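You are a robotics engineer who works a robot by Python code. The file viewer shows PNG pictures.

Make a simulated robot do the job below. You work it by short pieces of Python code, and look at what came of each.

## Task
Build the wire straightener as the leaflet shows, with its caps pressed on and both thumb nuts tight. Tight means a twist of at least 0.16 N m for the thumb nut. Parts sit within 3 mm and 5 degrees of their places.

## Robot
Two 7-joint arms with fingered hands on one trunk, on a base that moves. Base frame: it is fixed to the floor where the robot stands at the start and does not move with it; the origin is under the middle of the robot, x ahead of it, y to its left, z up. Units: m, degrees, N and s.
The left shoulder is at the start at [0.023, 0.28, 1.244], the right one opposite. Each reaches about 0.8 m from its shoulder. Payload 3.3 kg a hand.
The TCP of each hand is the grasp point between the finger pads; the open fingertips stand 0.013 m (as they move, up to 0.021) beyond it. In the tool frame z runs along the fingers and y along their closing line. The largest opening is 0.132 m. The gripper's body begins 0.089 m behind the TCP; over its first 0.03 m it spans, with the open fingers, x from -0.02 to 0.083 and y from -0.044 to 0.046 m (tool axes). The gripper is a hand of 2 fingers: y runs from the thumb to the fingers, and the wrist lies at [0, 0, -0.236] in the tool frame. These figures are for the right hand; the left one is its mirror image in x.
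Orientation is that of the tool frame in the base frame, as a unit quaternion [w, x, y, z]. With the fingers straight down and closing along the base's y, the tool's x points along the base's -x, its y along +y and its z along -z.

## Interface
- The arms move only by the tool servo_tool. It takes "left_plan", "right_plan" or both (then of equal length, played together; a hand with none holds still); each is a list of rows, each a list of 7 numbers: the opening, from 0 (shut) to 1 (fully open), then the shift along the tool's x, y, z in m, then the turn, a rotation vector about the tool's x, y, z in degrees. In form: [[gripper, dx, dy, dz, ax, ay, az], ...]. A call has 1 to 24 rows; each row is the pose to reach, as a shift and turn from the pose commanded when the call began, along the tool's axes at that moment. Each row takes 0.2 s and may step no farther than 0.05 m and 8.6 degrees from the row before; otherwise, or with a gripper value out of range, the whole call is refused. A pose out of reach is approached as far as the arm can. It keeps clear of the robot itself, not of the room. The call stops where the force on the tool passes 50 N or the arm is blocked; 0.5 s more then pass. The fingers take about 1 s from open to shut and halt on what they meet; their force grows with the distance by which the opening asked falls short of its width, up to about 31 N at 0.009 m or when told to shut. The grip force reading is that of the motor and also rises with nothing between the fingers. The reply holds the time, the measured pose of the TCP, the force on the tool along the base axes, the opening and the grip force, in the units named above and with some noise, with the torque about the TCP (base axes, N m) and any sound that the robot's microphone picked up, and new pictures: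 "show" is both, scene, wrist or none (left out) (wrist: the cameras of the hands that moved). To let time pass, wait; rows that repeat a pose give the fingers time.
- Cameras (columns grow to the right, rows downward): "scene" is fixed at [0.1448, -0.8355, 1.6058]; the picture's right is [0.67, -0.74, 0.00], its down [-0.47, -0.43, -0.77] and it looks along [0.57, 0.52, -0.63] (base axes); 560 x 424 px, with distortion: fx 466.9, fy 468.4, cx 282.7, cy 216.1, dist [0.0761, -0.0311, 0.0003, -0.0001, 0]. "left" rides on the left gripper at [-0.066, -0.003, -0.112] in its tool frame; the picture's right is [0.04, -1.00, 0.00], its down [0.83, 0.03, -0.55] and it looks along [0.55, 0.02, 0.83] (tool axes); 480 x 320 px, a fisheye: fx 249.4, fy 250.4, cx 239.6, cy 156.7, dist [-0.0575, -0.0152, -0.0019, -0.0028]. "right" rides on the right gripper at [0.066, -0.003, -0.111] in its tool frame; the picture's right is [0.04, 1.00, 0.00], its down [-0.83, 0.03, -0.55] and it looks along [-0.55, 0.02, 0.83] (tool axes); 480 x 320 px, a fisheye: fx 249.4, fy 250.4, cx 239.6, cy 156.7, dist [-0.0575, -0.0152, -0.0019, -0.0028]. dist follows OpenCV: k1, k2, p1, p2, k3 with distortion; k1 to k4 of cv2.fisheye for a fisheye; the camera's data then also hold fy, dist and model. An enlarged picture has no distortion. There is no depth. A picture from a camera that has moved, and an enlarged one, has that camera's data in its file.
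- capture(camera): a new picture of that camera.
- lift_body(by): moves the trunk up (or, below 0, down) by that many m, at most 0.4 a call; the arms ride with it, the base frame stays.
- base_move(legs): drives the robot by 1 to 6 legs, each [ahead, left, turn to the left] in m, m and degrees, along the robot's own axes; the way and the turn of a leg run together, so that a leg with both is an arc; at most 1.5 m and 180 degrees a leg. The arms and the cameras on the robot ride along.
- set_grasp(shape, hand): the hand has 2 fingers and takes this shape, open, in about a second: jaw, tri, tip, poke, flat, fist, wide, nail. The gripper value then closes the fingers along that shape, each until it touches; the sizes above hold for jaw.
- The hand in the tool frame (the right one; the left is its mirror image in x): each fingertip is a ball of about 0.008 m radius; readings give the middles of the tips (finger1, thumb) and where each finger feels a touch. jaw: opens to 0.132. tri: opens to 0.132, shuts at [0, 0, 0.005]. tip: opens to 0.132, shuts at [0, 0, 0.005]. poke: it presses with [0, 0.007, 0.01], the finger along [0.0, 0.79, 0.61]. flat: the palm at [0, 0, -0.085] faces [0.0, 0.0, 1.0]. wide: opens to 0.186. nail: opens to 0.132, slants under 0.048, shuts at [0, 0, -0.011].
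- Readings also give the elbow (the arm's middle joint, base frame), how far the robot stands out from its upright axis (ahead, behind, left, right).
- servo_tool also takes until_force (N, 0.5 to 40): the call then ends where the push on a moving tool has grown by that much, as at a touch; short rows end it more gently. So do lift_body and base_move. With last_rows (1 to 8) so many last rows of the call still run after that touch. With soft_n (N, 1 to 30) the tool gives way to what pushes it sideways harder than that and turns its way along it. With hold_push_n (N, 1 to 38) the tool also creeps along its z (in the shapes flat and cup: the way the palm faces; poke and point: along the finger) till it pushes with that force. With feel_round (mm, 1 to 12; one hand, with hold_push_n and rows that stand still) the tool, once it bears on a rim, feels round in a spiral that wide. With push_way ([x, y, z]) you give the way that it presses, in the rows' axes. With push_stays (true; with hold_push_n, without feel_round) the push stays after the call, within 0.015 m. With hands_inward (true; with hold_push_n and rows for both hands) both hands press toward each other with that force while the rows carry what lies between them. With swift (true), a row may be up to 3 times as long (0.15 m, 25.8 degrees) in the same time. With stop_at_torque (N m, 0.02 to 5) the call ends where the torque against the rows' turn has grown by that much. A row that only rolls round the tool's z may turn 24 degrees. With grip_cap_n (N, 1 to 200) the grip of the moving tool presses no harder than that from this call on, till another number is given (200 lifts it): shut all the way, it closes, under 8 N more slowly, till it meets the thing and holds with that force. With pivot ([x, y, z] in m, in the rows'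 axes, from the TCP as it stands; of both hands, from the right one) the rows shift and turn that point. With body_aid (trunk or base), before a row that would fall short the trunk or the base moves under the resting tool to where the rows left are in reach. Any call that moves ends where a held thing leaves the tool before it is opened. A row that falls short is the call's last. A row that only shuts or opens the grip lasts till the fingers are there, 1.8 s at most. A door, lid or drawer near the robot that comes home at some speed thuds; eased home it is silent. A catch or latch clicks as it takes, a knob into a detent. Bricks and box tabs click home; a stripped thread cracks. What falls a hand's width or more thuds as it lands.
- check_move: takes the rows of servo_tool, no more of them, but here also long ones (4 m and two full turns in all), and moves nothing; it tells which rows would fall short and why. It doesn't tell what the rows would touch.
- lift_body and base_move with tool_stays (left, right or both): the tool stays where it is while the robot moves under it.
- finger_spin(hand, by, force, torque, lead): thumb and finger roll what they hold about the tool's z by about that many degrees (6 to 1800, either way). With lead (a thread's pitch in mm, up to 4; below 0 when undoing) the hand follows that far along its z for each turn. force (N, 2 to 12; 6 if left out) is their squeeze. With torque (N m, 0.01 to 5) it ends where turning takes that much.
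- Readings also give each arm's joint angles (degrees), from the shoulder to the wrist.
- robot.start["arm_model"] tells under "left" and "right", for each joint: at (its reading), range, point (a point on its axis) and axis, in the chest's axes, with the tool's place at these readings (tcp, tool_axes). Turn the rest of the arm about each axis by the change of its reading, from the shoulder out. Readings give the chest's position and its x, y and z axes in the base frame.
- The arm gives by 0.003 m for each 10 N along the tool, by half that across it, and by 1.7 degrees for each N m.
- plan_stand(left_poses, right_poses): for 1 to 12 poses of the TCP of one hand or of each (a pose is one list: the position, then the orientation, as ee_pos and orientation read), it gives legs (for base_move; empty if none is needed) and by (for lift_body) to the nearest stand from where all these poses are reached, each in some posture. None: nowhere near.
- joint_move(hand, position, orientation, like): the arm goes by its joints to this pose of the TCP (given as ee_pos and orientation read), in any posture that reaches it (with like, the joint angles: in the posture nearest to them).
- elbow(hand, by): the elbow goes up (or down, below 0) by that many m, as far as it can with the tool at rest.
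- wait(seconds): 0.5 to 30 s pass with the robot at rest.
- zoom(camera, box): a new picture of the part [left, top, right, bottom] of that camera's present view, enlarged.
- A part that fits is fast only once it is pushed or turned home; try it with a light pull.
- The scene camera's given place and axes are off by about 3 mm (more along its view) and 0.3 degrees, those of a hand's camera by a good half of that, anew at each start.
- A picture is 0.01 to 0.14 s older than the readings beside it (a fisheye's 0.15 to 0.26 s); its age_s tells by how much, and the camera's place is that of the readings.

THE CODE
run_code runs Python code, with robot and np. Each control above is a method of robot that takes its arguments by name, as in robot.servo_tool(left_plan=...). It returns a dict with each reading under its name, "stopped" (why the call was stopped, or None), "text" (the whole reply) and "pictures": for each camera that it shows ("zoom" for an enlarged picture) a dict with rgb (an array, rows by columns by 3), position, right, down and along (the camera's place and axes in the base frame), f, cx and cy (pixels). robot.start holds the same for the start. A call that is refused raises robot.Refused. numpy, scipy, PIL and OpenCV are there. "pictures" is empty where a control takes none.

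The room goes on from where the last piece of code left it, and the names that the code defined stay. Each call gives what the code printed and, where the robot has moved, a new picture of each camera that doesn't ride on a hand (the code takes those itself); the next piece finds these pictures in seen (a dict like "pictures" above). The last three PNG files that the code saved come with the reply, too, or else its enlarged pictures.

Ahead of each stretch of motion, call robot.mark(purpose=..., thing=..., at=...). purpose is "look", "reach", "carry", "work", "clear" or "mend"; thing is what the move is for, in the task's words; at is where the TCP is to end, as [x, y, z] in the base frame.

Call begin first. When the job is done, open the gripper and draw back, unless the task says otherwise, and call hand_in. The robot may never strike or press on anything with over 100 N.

Request:
begin()

```text
The code runs in /workdir/runs/start0.
clock: 0.0
left_ee_pos: [0.3262, 0.1149, 1.0987]
left_orientation: [-0.001, -0.001, 1.0, 0.0]
left_wrist_force: [0.5, 0.6, -0.6]
left_ft_torque: [0.0, 0.0, 0.03]
left_opening: 0.132
left_grasp_force: 0.1
left_shape: jaw
left_fingertips: [[-0.0006, 0.0736, 0.0043], [-0.0003, -0.0746, 0.0047]]
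left_joint angles: [137.3, 11.0, -111.8, 110.3, -62.1, 38.5, -80.0]
left_elbow: [0.233, 0.3104, 1.4491]
right_ee_pos: [0.2138, -0.4573, 1.1067]
right_orientation: [0.0, 0.0, 1.0, 0.001]
right_wrist_force: [1.4, -0.9, 0.6]
right_ft_torque: [-0.02, 0.01, -0.02]
right_opening: 0.1318
right_grasp_force: 0.0
right_shape: jaw
right_fingertips: [[-0.0003, 0.0739, 0.005], [0.0002, -0.0737, 0.005]]
right_joint angles: [126.5, -11.9, 78.4, 131.7, 77.6, 37.7, 52.2]
right_elbow: [0.2577, -0.248, 1.4183]
trunk travel left (down, up): [-0.525, 0.236]
robot x, y, heading: [-0.0002, 0.005, -0.3]
stands out: [0.418, 0.28, 0.373, 0.542]
chest position: [0.0067, -0.0004, 1.2424]
chest axes: [[0.9998, 0.0, -0.0178], [0.0, 1.0, 0.0007], [0.0178, -0.0007, 0.9998]]
at 0 s; pictures: scene
```

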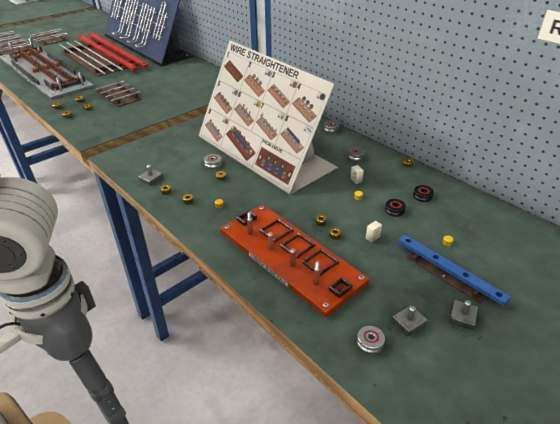

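```python
from PIL import Image
import cv2, json
print({k:(v if k!='pictures' else list(v)) for k,v in robot.start.items() if k not in('text',)})
def save(p,name,scale=1):
    im=Image.fromarray(p['rgb'])
    if scale!=1: im=im.resize((int(im.width*scale),int(im.height*scale)),Image.LANCZOS)
    im.save(name)
r=robot.zoom(camera='scene',box=[190,35,345,195])
p=r['pictures']['zoom']; print({k:v for k,v in p.items() if k!='rgb'},p['rgb'].shape)
save(p,'leaf.png')
```

```text
{'stopped': None, 'clock': 0.0, 'left_ee_pos': [0.3262, 0.1149, 1.0987], 'left_orientation': [-0.001, -0.001, 1.0, 0.0], 'left_wrist_force': [0.5, 0.6, -0.6], 'left_ft_torque': [0.0, 0.0, 0.03], 'left_opening': 0.132, 'left_grasp_force': 0.1, 'left_shape': 'jaw', 'left_fingertips': [[-0.0006, 0.0736, 0.0043], [-0.0003, -0.0746, 0.0047]], 'left_joint angles': [137.3, 11.0, -111.8, 110.3, -62.1, 38.5, -80.0], 'left_elbow': [0.233, 0.3104, 1.4491], 'right_ee_pos': [0.2138, -0.4573, 1.1067], 'right_orientation': [0.0, 0.0, 1.0, 0.001], 'right_wrist_force': [1.4, -0.9, 0.6], 'right_ft_torque': [-0.02, 0.01, -0.02], 'right_opening': 0.1318, 'right_grasp_force': 0.0, 'right_shape': 'jaw', 'right_fingertips': [[-0.0003, 0.0739, 0.005], [0.0002, -0.0737, 0.005]], 'right_joint angles': [126.5, -11.9, 78.4, 131.7, 77.6, 37.7, 52.2], 'right_elbow': [0.2577, -0.248, 1.4183], 'trunk travel left (down, up)': [-0.525, 0.236], 'robot x, y, heading': [-0.0002, 0.005, -0.3], 'stands out': [0.418, 0.28, 0.373, 0.542], 'chest position': [0.0067, -0.0004, 1.2424], 'chest axes': [[0.9998, 0.0, -0.0178], [0.0, 1.0, 0.0007], [0.0178, -0.0007, 0.9998]], 'pictures': ['scene', 'right', 'left'], 'arm_model': {'left': {'at': [137.32, 11.04, -111.85, 110.27, -62.11, 38.47, -79.97], 'range': [[-66.0, 170.0], [-23.0, 147.0], [-147.0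, 147.0], [2.0, 144.0], [-84.0, 84.0], [-115.0, 115.0], [-172.0, 172.0]], 'point': [[0.0161, 0.2151, 0.0008], [0.0161, 0.2811, 0.0007], [0.074, 0.2979, 0.0639], [0.2203, 0.3113, 0.208], [0.2696, 0.125, 0.1542], [0.314, 0.1173, 0.0997], [0.3151, 0.1173, 0.0447]], 'axis': [[0.0, -1.0, 0.0007], [-0.7373, 0.0005, 0.6755], [-0.663, -0.1921, -0.7235], [0.6362, 0.3647, -0.6798], [-0.7586, 0.1355, -0.6373], [0.1735, 0.9848, 0.0028], [-0.0198, 0.0007, 0.9998]], 'slides': [False, False, False, False, False, False, False], 'tcp': [0.3187, 0.1172, -0.1366], 'tool_axes': [[-0.9998, -0.0006, -0.0198], [-0.0006, 1.0, -0.0007], [0.0198, -0.0007, -0.9998]]}, 'right': {'at': [126.49, -11.86, 78.45, 131.72, 77.6, 37.66, 52.21], 'range': [[-66.0, 170.0], [-23.0, 147.0], [-147.0, 147.0], [2.0, 144.0], [-84.0, 84.0], [-115.0, 115.0], [-172.0, 172.0]], 'point': [[0.0161, -0.2132, 0.0011], [0.0161, -0.2793, 0.0011], [0.0846, -0.2613, 0.0522], [0.2458, -0.2465, 0.1792], [0.1659, -0.429, 0.1615], [0.2012, -0.4555, 0.1062], [0.2023, -0.4556, 0.0512]], 'axis': [[0.0, -1.0, 0.0007], [0.5972, -0.0006, -0.8021], [0.785, 0.2059, 0.5843], [0.6181, -0.1966, -0.7611], [0.6137, -0.4843, 0.6235], [0.6124, 0.7905, 0.0111], [0.0195, -0.001, -0.9998]], 'slides': [False, False, False, False, False, False, False], 'tcp': [0.2058, -0.4558, -0.1301], 'tool_axes': [[-0.9998, -0.0003, -0.0195], [-0.0003, 1.0, -0.001], [0.0195, -0.001, -0.9998]]}}}
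{'position': array([ 0.1448, -0.8355,  1.6058]), 'right': array([ 0.6697, -0.7427,  0.    ]), 'down': array([-0.4715, -0.4251, -0.7726]), 'along': array([ 0.5738,  0.5174, -0.6349]), 'f': 1243.4, 'cx': 320.1, 'cy': 475.8, 'age_s': 0.098} (420, 560, 3)
at 0 s; pictures: leaf.png
```

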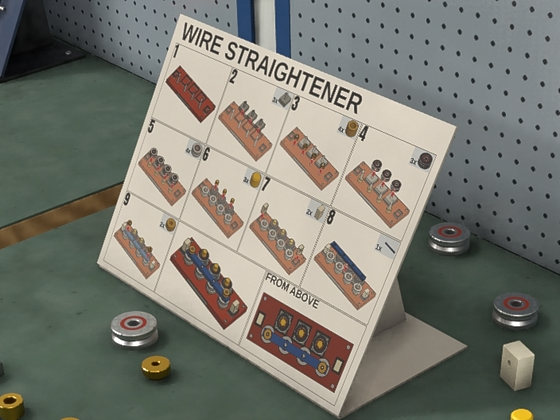

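```python
Z={}
def zoom(cam,box,name=None,scale=1):
    r=robot.zoom(camera=cam,box=[int(b) for b in box]); p=r['pictures']['zoom']
    if name: save(p,name,scale)
    return p
Z['l1']=zoom('scene',[205,50,285,110],'l1.png',2)
Z['l2']=zoom('scene',[255,65,335,125],'l2.png',2)
Z['l3']=zoom('scene',[195,85,275,145],'l3.png',2)
```

```text
at 0 s; pictures: l1.png, l2.png, l3.png
```

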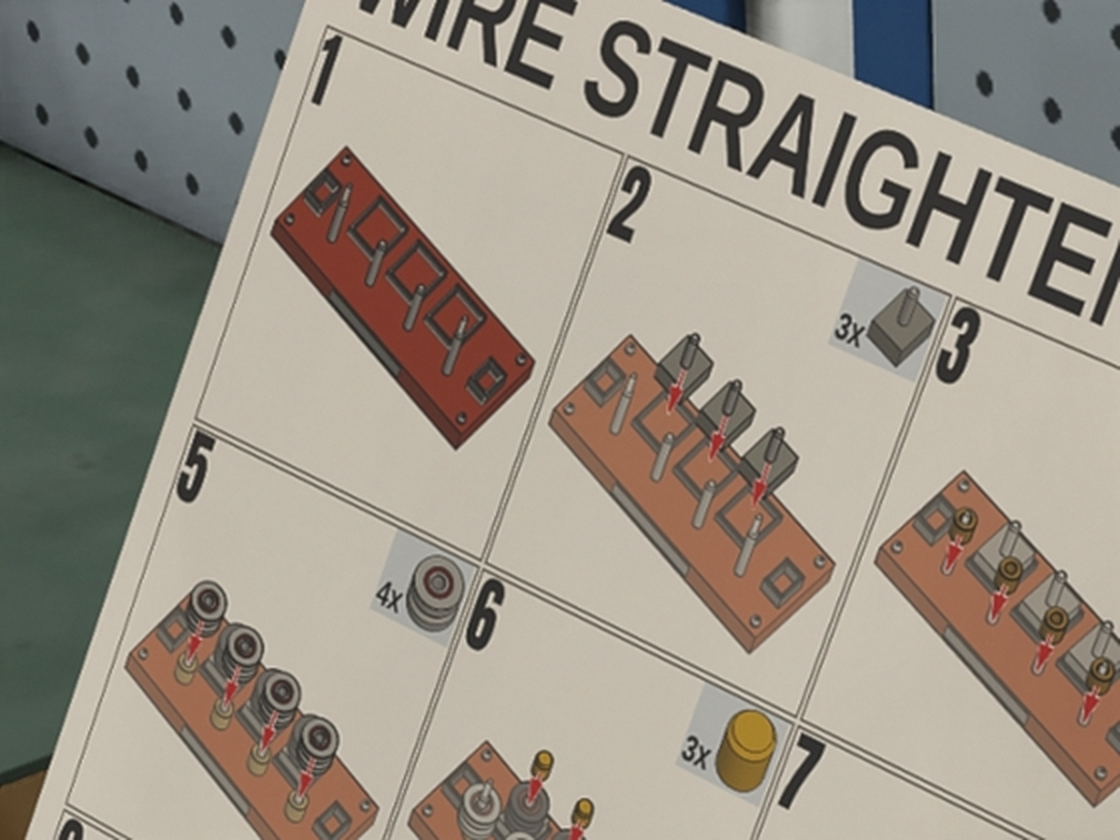

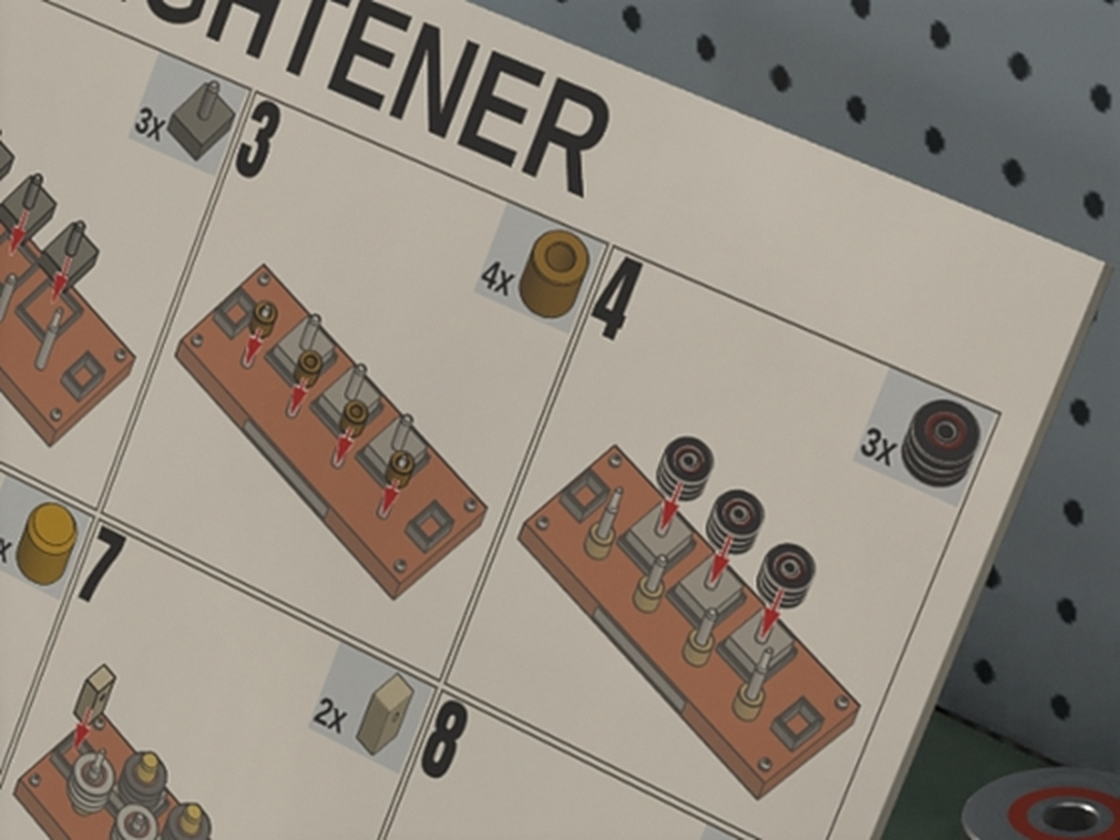

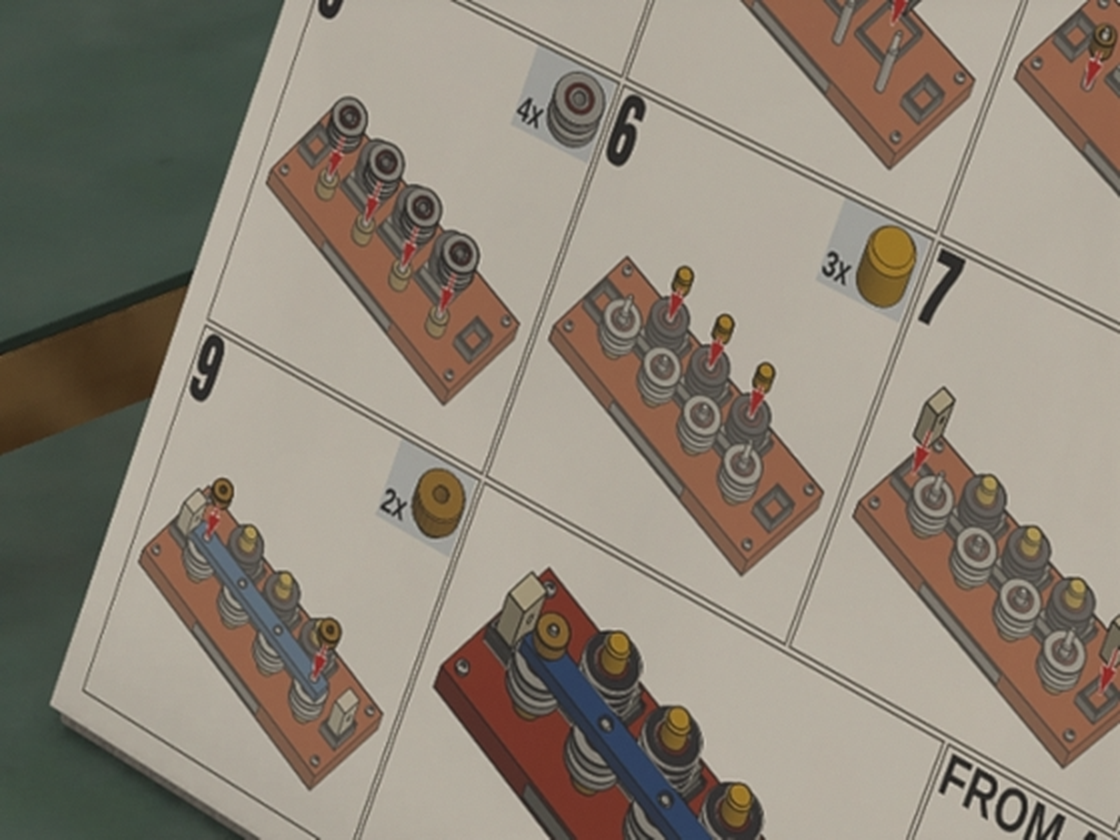

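```python
Z['l4']=zoom('scene',[245,100,325,160],'l4.png',2)
Z['l5']=zoom('scene',[195,110,275,170],'l5.png',2)
Z['l6']=zoom('scene',[240,135,320,195],'l6.png',2)
```

```text
at 0 s; pictures: l4.png, l5.png, l6.png
```

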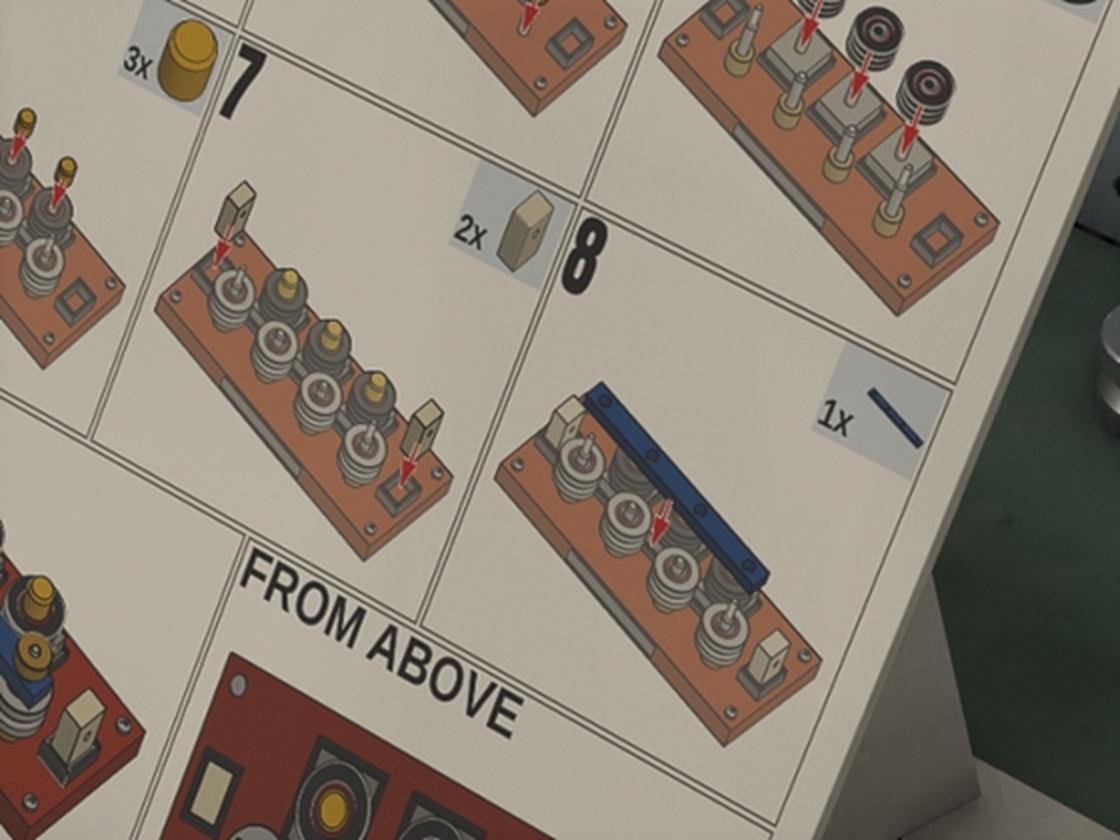

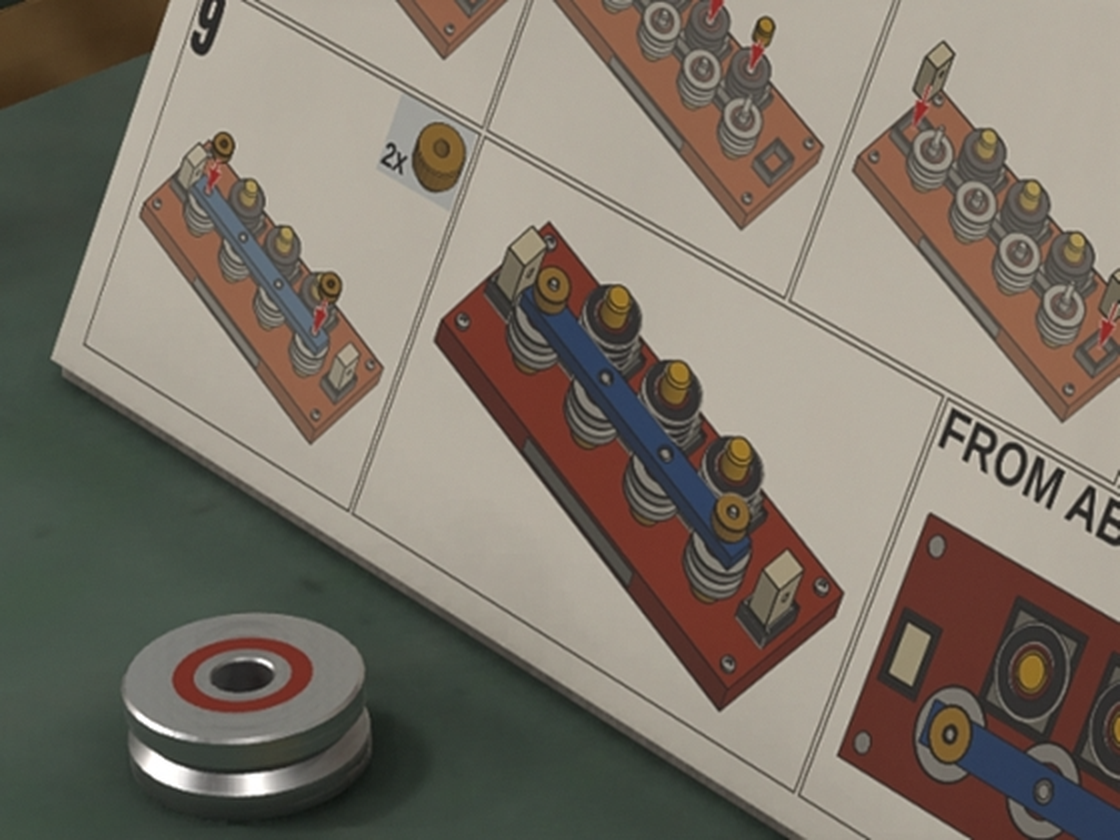

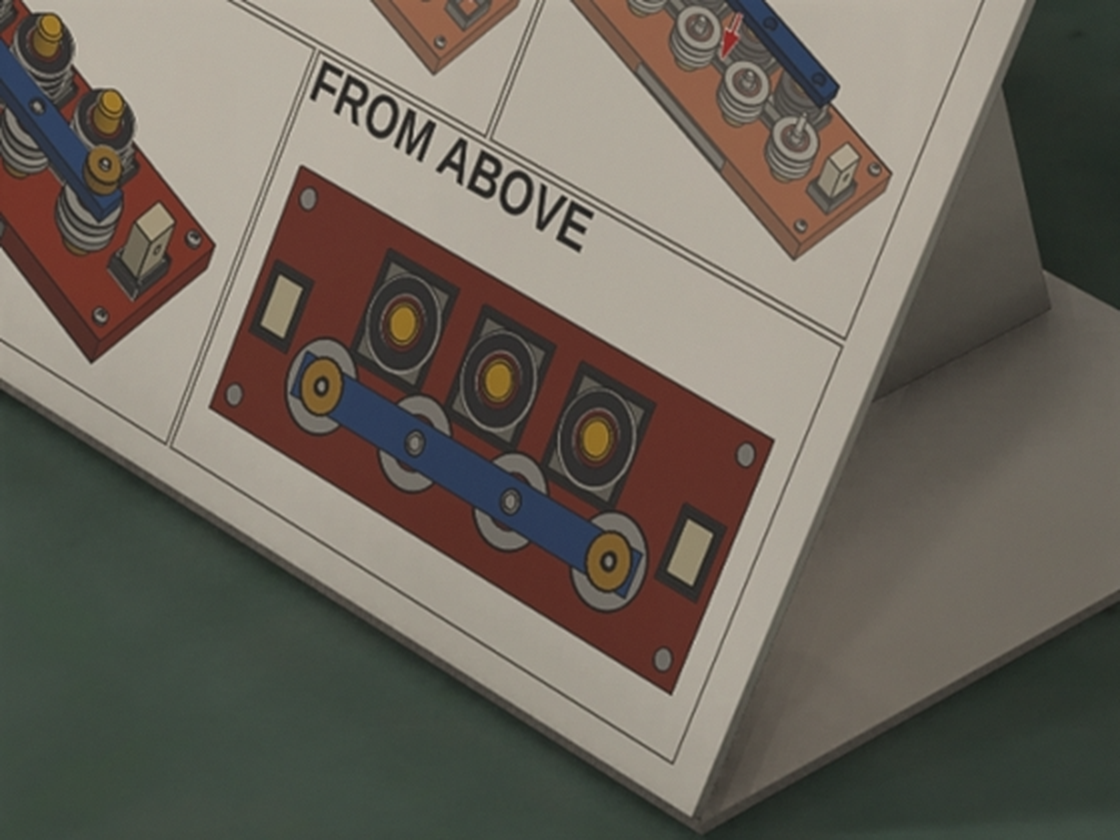

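```python
Z['a']=zoom('scene',[125,135,265,240],'a.png',2)
Z['b']=zoom('scene',[210,190,380,320],'b.png',2)
Z['c']=zoom('scene',[305,110,455,250],'c.png',2)
```

```text
at 0 s; pictures: a.png, b.png, c.png
```

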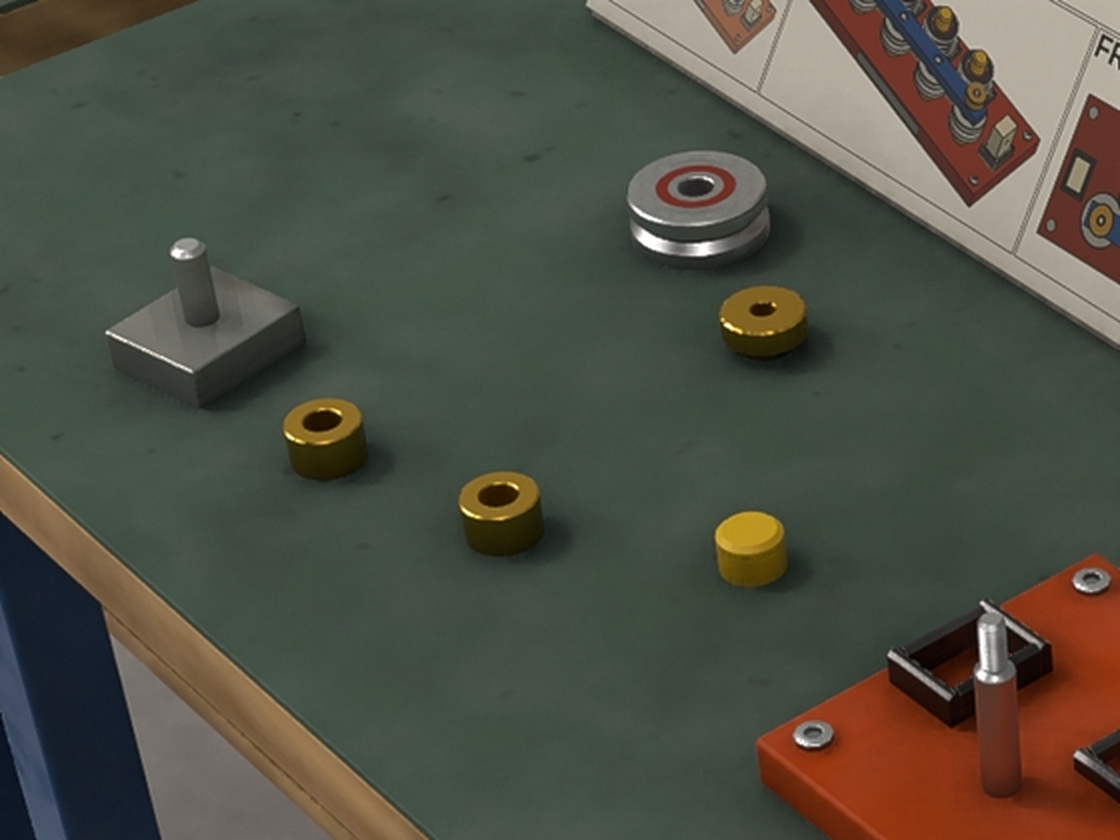

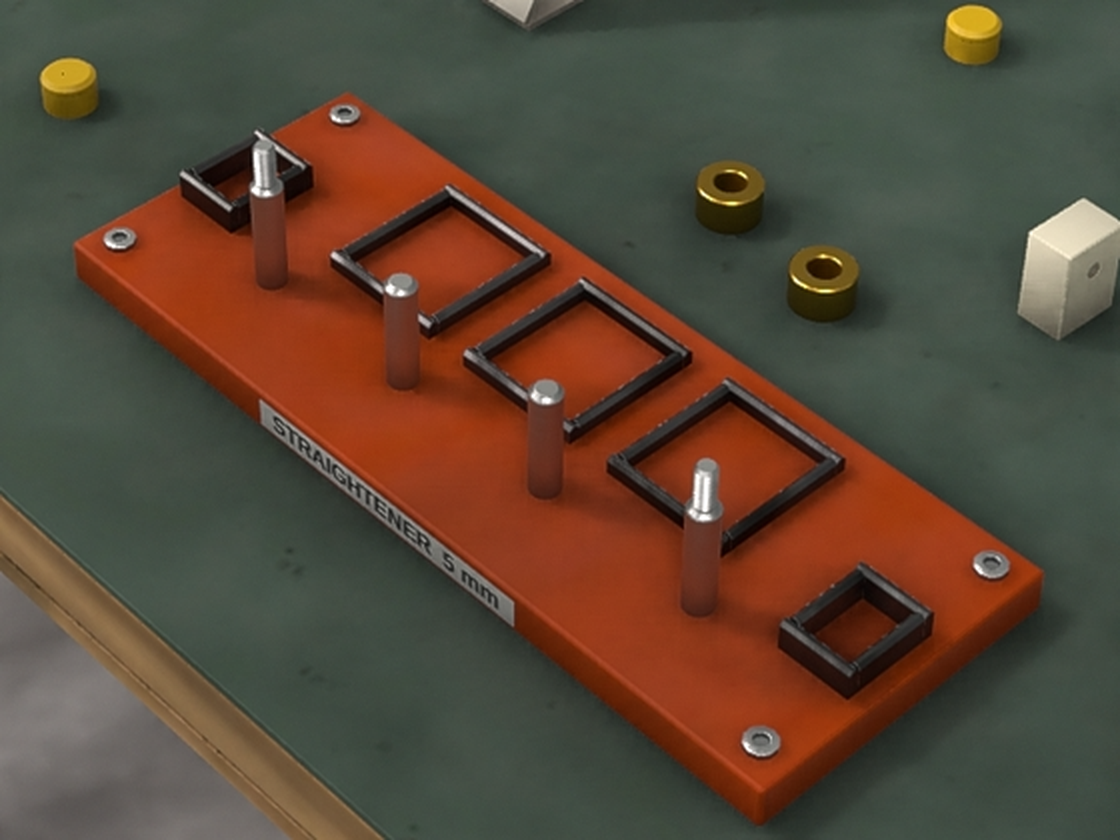

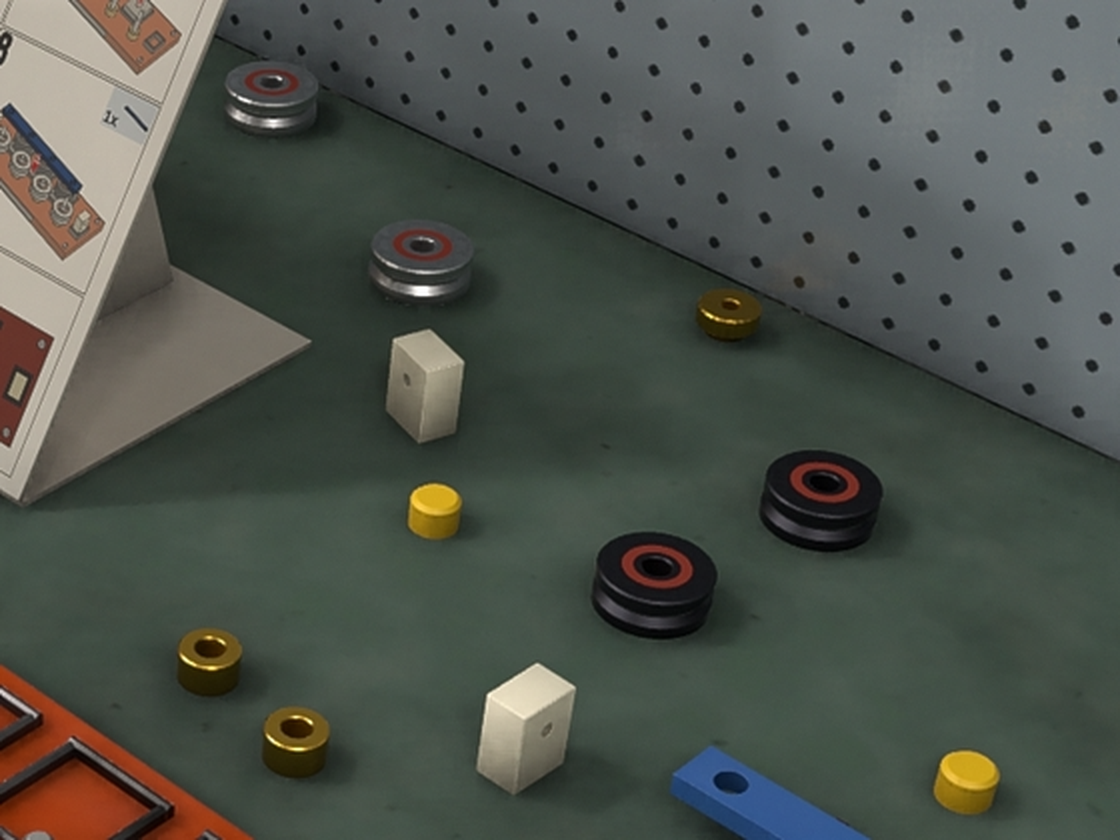

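```python
Z['d']=zoom('scene',[340,225,520,360],'d.png',2)
save(robot.start['pictures']['left'],'wl.png',2)
save(robot.start['pictures']['right'],'wr.png',2)
for c in ('scene','left','right'):
    print({k:v for k,v in robot.start['pictures'][c].items() if k!='rgb'})
```

```text
{'position': array([ 0.1448, -0.8355,  1.6058]), 'right': array([ 0.6697, -0.7427,  0.    ]), 'down': array([-0.4715, -0.4251, -0.7726]), 'along': array([ 0.5738,  0.5174, -0.6349]), 'f': 466.9, 'cx': 282.7, 'cy': 216.1, 'fy': 468.4, 'dist': array([ 0.0761, -0.0311,  0.0003, -0.0001,  0.    ]), 'model': 'radial', 'age_s': 0.098}
{'position': array([0.3933, 0.1132, 1.2114]), 'right': array([-4.070e-02, -9.992e-01, -9.000e-04]), 'down': array([-0.8325,  0.0334,  0.553 ]), 'along': array([-0.5525,  0.0232, -0.8332]), 'f': 249.4, 'cx': 239.6, 'cy': 156.7, 'fy': 250.4, 'dist': array([-0.0575, -0.0152, -0.0019, -0.0028]), 'model': 'fisheye', 'age_s': 0.2}
{'position': array([ 0.1495, -0.4607,  1.2184]), 'right': array([-0.0412,  0.9992, -0.    ]), 'down': array([0.8338, 0.0343, 0.5509]), 'along': array([ 0.5504,  0.0226, -0.8345]), 'f': 249.4, 'cx': 239.6, 'cy': 156.7, 'fy': 250.4, 'dist': array([-0.0575, -0.0152, -0.0019, -0.0028]), 'model': 'fisheye', 'age_s': 0.183}
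at 0 s; pictures: d.png, wl.png, wr.png
```

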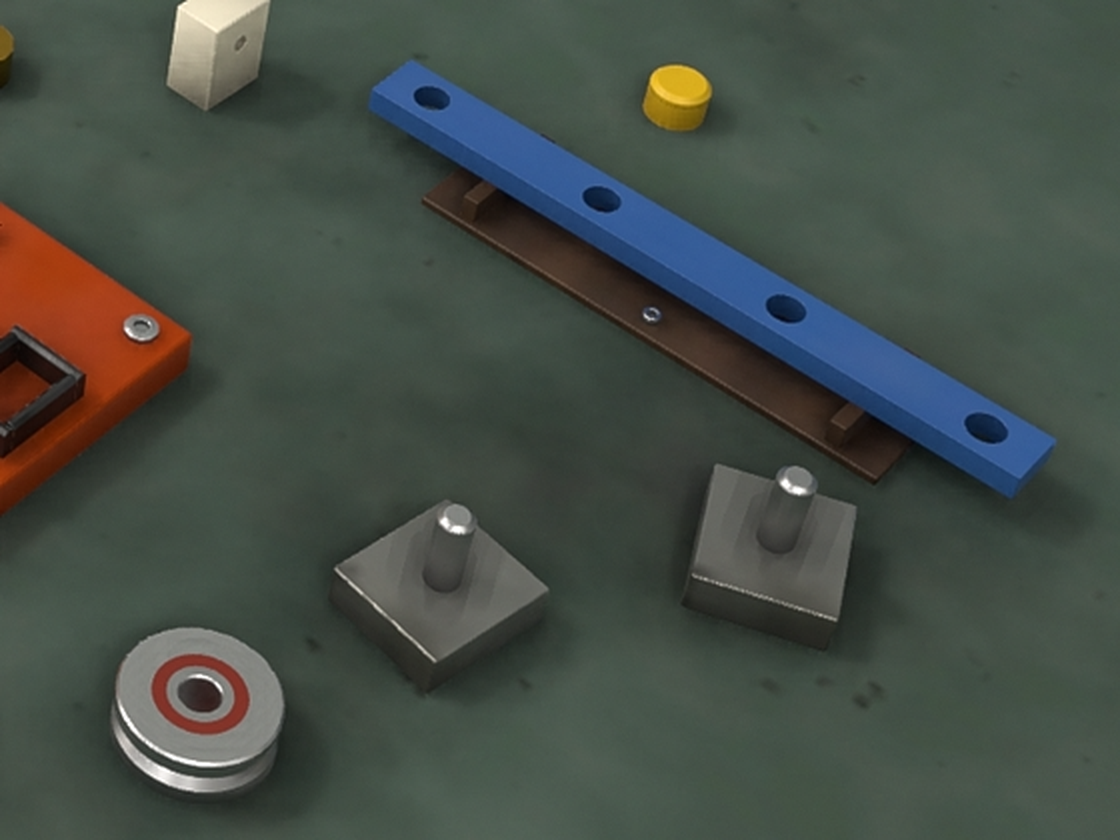

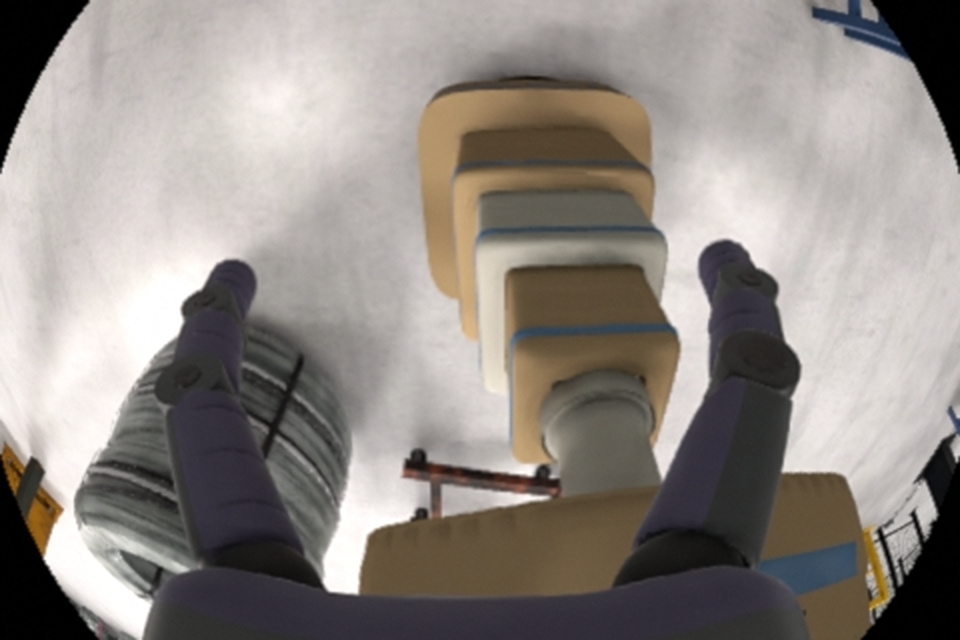

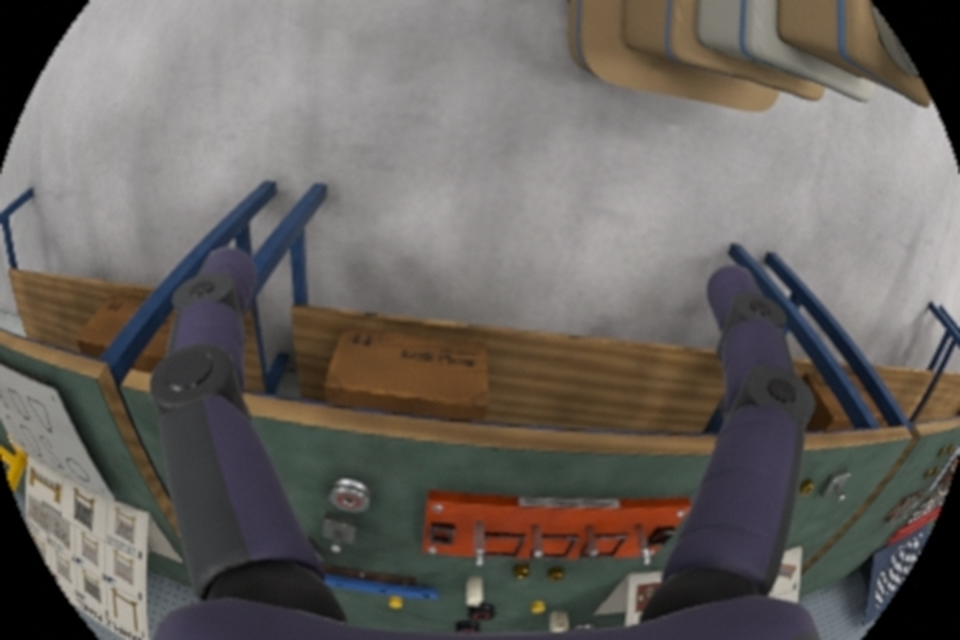

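```python
Z['r1']=zoom('right',[200,225,360,320],'r1.png',2)
Z['r2']=zoom('right',[130,220,250,320],'r2.png',2)
Z['e']=zoom('scene',[80,80,240,200],'e.png',2)
for k in ('r1','r2'): print({a:v for a,v in Z[k].items() if a!='rgb'},Z[k]['rgb'].shape)
```

```text
{'position': array([ 0.1495, -0.4607,  1.2184]), 'right': array([-0.0412,  0.9992, -0.    ]), 'down': array([0.8338, 0.0343, 0.5509]), 'along': array([ 0.5504,  0.0226, -0.8345]), 'f': 544.7, 'cx': 106.7, 'cy': -89.7, 'age_s': 0.183} (480, 480, 3)
{'position': array([ 0.1495, -0.4607,  1.2184]), 'right': array([-0.0412,  0.9992, -0.    ]), 'down': array([0.8338, 0.0343, 0.5509]), 'along': array([ 0.5504,  0.0226, -0.8345]), 'f': 731.2, 'cx': 442.7, 'cy': -183.7, 'age_s': 0.183} (480, 480, 3)
at 0 s; pictures: r1.png, r2.png, e.png
```

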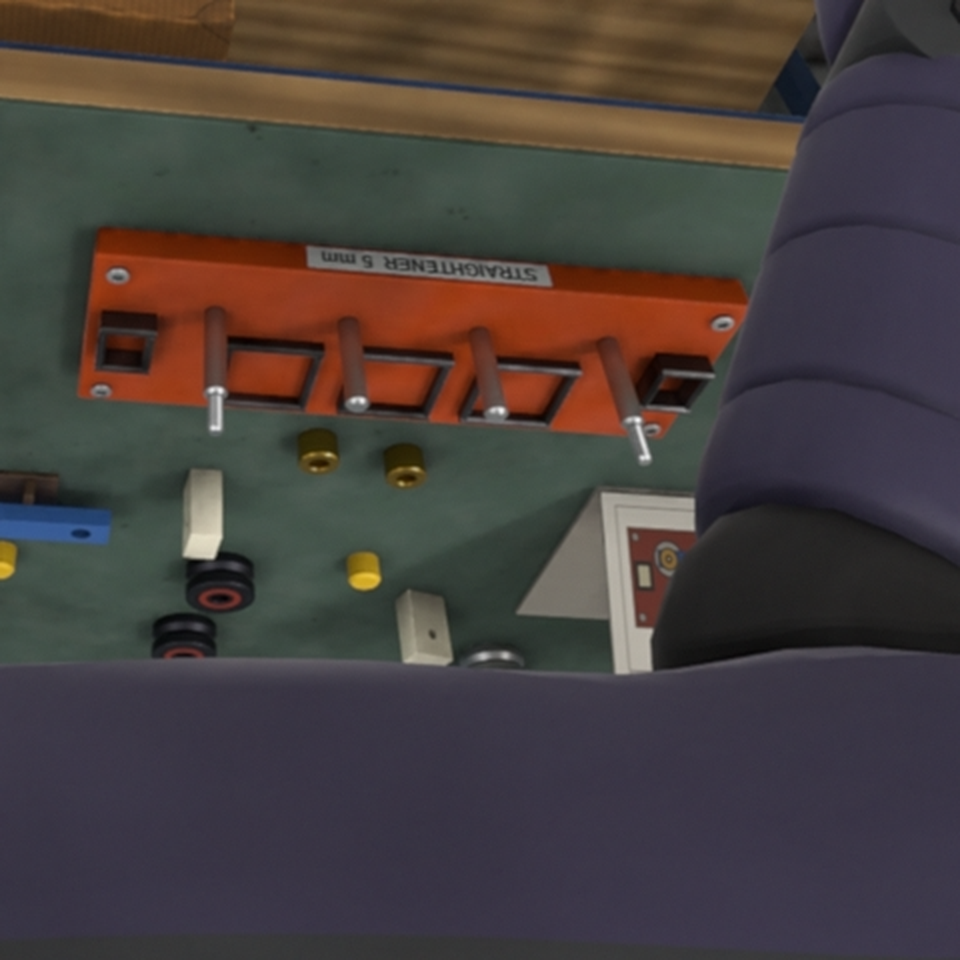

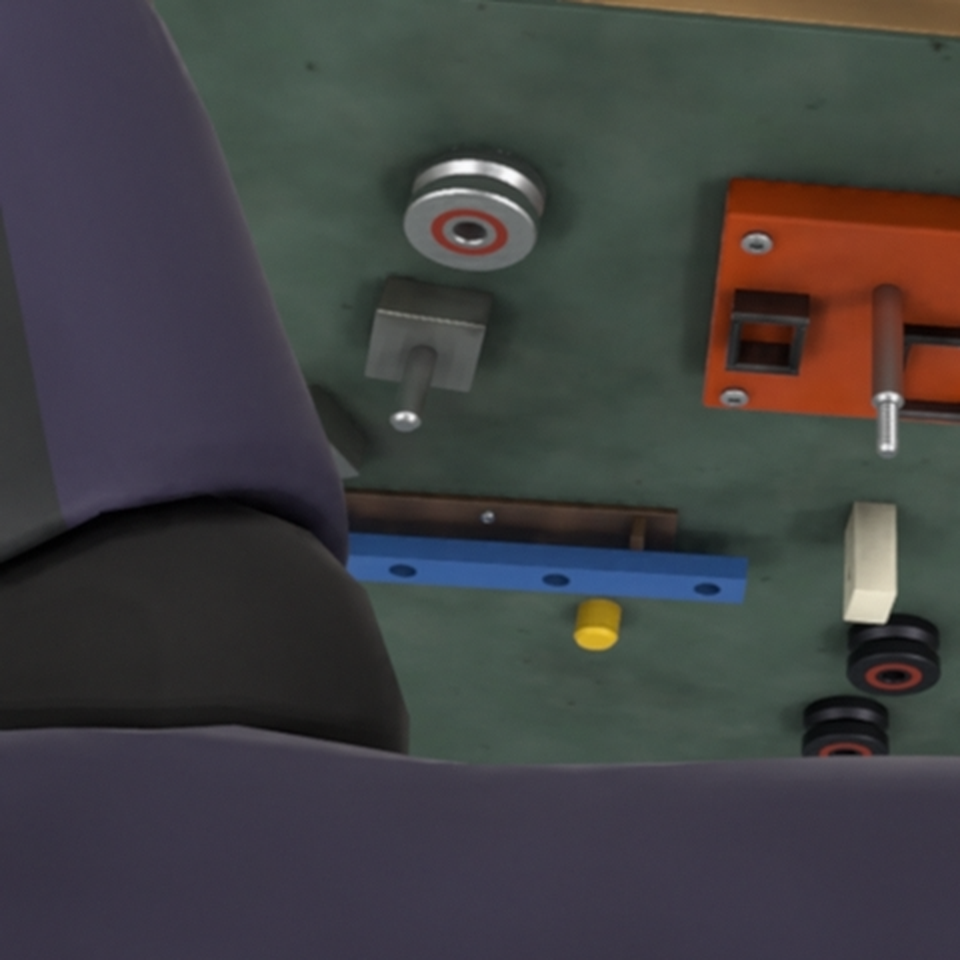

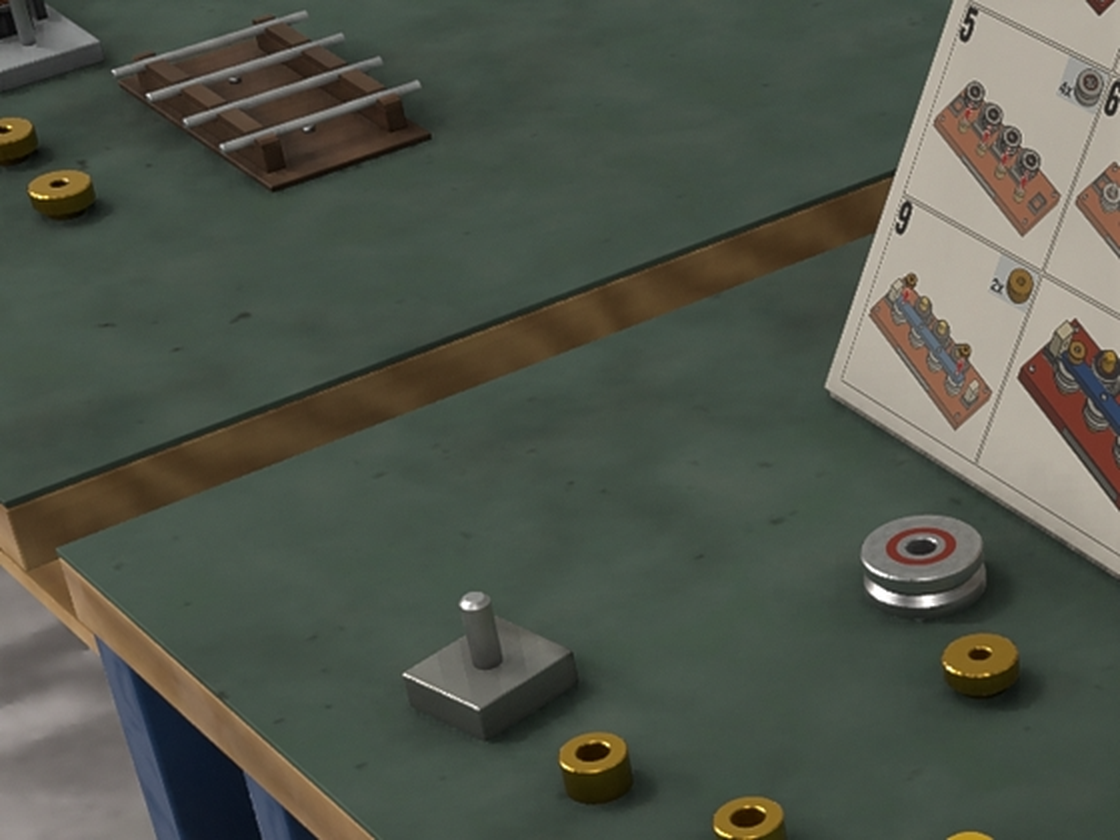

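```python
np.set_printoptions(precision=4,suppress=True,linewidth=150)
def ray(p,u,v,s=1):
    u=(u+0.5)/s-0.5; v=(v+0.5)/s-0.5
    if 'model' in p:
        K=np.array([[p['f'],0,p['cx']],[0,p['fy'],p['cy']],[0,0,1]])
        pt=np.array([[[u,v]]],float)
        x,y=(cv2.fisheye.undistortPoints(pt,K,np.array(p['dist'])) if p['model']=='fisheye' else cv2.undistortPoints(pt,K,np.array(p['dist'])))[0,0]
    else:
        x=(u-p['cx'])/p['f']; y=(v-p['cy'])/p['f']
    d=x*p['right']+y*p['down']+p['along']
    return np.array(p['position']),d/np.linalg.norm(d)
def proj(p,X,s=1):
    X=np.atleast_2d(X)-p['position']
    c=np.stack([X@p['right'],X@p['down'],X@p['along']],1)
    if 'model' in p:
        K=np.array([[p['f'],0,p['cx']],[0,p['fy'],p['cy']],[0,0,1]])
        if p['model']=='fisheye': uv=cv2.fisheye.projectPoints(c[None],np.zeros(3),np.zeros(3),K,np.array(p['dist']))[0][0]
        else: uv=cv2.projectPoints(c,np.zeros(3),np.zeros(3),K,np.array(p['dist']))[0][:,0]
    else: uv=np.stack([c[:,0]/c[:,2]*p['f']+p['cx'],c[:,1]/c[:,2]*p['f']+p['cy']],1)
    return (uv+0.5)*s-0.5
def onz(p,u,v,z,s=1):
    o,d=ray(p,u,v,s); return o+d*(z-o[2])/d[2]
def tri(*rays):
    A=np.zeros((3,3));b=np.zeros(3)
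    for o,d in rays:
        M=np.eye(3)-np.outer(d,d);A+=M;b+=M@o
    X=np.linalg.solve(A,b)
    return X,[round(float(np.linalg.norm(np.cross(X-o,d)))*1000,2) for o,d in rays]
pairs={'screw FR':(('b',760,741),('r1',118,274)),'screw BR':(('b',990,564),('r1',101,391)),'screw FL':(('b',119,238),('r1',722,323)),
'screw BL':(('b',344,114),('r1',651,429)),
'post4':(('b',707,465),('r1',215,428)),'post3':(('b',546,388),('r1',357,405)),'post2':(('b',400,281),('r1',496,413)),'post1':(('b',262,145),('r1',644,458)),
'sp3':(('b',730,180),('r1',406,478)),'sp4':(('b',824,267),('r1',319,463)),'cap2':(('b',973,19),('r1',365,579)),
'blk1':(('c',657,566),('r1',220,597)),'roller':(('d',200,692),('r2',469,231)),'slide':(('d',456,516),('r2',404,421)),
'cap3':(('d',679,82),('r2',596,637)),'h1':(('d',432,97),('r2',707,589)),'h2':(('d',601,198),('r2',555,580)),'h3':(('d',786,308),('r2',402,570))}
for k,(a,b) in pairs.items():
    print(k,*tri(ray(Z[a[0]],a[1],a[2],2),ray(Z[b[0]],b[1],b[2],2)))
```

```text
screw FR [ 0.6559 -0.49    0.8772] [0.84, 0.84]
screw BR [ 0.7636 -0.5005  0.8789] [1.14, 1.14]
screw FL [ 0.6861 -0.1663  0.8766] [1.89, 1.89]
screw BL [ 0.795  -0.1762  0.8764] [2.1, 2.1]
post4 [ 0.6895 -0.4385  0.9371] [0.72, 0.72]
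post3 [ 0.6959 -0.3666  0.9204] [1.22, 1.22]
post2 [ 0.7032 -0.2941  0.9191] [1.07, 1.07]
post1 [ 0.7089 -0.2223  0.9368] [1.41, 1.41]
sp3 [ 0.8664 -0.3111  0.8731] [1.24, 1.24]
sp4 [ 0.8507 -0.3675  0.8728] [1.31, 1.31]
cap2 [ 1.0157 -0.3188  0.8702] [0.92, 0.92]
blk1 [ 1.0296 -0.4211  0.8773] [1.22, 1.22]
roller [ 0.6524 -0.5993  0.8787] [0.45, 0.45]
slide [ 0.7409 -0.6292  0.9042] [0.42, 0.42]
cap3 [ 1.0058 -0.5761  0.8725] [0.54, 0.54]
h1 [ 0.9266 -0.516   0.8826] [1.08, 1.08]
h2 [ 0.9185 -0.588   0.8837] [0.73, 0.73]
h3 [ 0.9123 -0.6599  0.8834] [0.63, 0.63]
at 0 s; pictures: none, as the robot has not moved
```

```python
T=0.859
S={}
for k,(im,u,v,h) in {'slideL':('a',188,246,0.044),'sp1':('a',322,419,.014),'sp2':('a',499,493,.014),'cap1':('a',750,530,.013),'nut1':('a',763,308,.014),'st1':('a',696,185,.019),
 'st2':('c',422,244,.019),'st3':('c',271,80,.019),'nut2':('c',730,303,.014),'blk1':('c',657,566,.019),'blk2':('c',825,481,.019),'g1':('c',427,349,.044),'g2':('c',531,691,.044),
 'slideR2':('d',796,478,.044),'slideR1':('d',456,516,.044),'st4':('d',200,692,.019),
 'leafFR':('c',20,503,0),'leafBR':('c',311,343,0),'leafFL':('e',828,398,0),'benchFL':('e',58,550,0),'benchF':('b',382,838,0),'wall1':('c',217,37,0),'wall2':('c',1118,458,0),'benchL':('e',880,238,0)}.items():
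    S[k]=onz(Z[im],u,v,T+h,2); print(k,S[k])
sc=robot.start['pictures']['scene']
for z in (1.05,1.08,1.1,1.12): print(z,onz(sc,229,41,z),onz(sc,333,82,z))
```

```text
slideL [0.6963 0.1511 0.903 ]
sp1 [0.6877 0.0735 0.873 ]
sp2 [ 0.7011 -0.0022  0.873 ]
cap1 [ 0.7431 -0.0762  0.872 ]
nut1 [0.8298 0.0134 0.873 ]
st1 [0.8618 0.0838 0.878 ]
st2 [ 1.1725 -0.2013  0.878 ]
st3 [ 1.2555 -0.0449  0.878 ]
nut2 [ 1.2341 -0.3373  0.873 ]
blk1 [ 1.0275 -0.4228  0.878 ]
blk2 [ 1.1288 -0.4452  0.878 ]
g1 [ 1.0652 -0.2764  0.903 ]
g2 [ 0.8973 -0.4424  0.903 ]
slideR2 [ 0.8251 -0.6996  0.903 ]
slideR1 [ 0.7415 -0.6292  0.903 ]
st4 [ 0.6524 -0.5994  0.878 ]
leafFR [ 0.901  -0.1785  0.859 ]
leafBR [ 1.0899 -0.1973  0.859 ]
leafFL [0.9338 0.2312 0.859 ]
benchFL [0.6358 0.3735 0.859 ]
benchF [ 0.5606 -0.4198  0.859 ]
wall1 [1.3041 0.0289 0.859 ]
wall2 [ 1.2589 -0.5246  0.859 ]
benchL [1.0504 0.331  0.859 ]
1.05 [1.2149 0.3734 1.05  ] [ 1.1886 -0.0873  1.05  ]
1.08 [1.1571 0.3081 1.08  ] [ 1.1322 -0.1277  1.08  ]
1.1 [1.1186 0.2646 1.1   ] [ 1.0947 -0.1546  1.1   ]
1.12 [1.0801 0.2211 1.12  ] [ 1.0571 -0.1815  1.12  ]
at 0 s; pictures: none, as the robot has not moved
```

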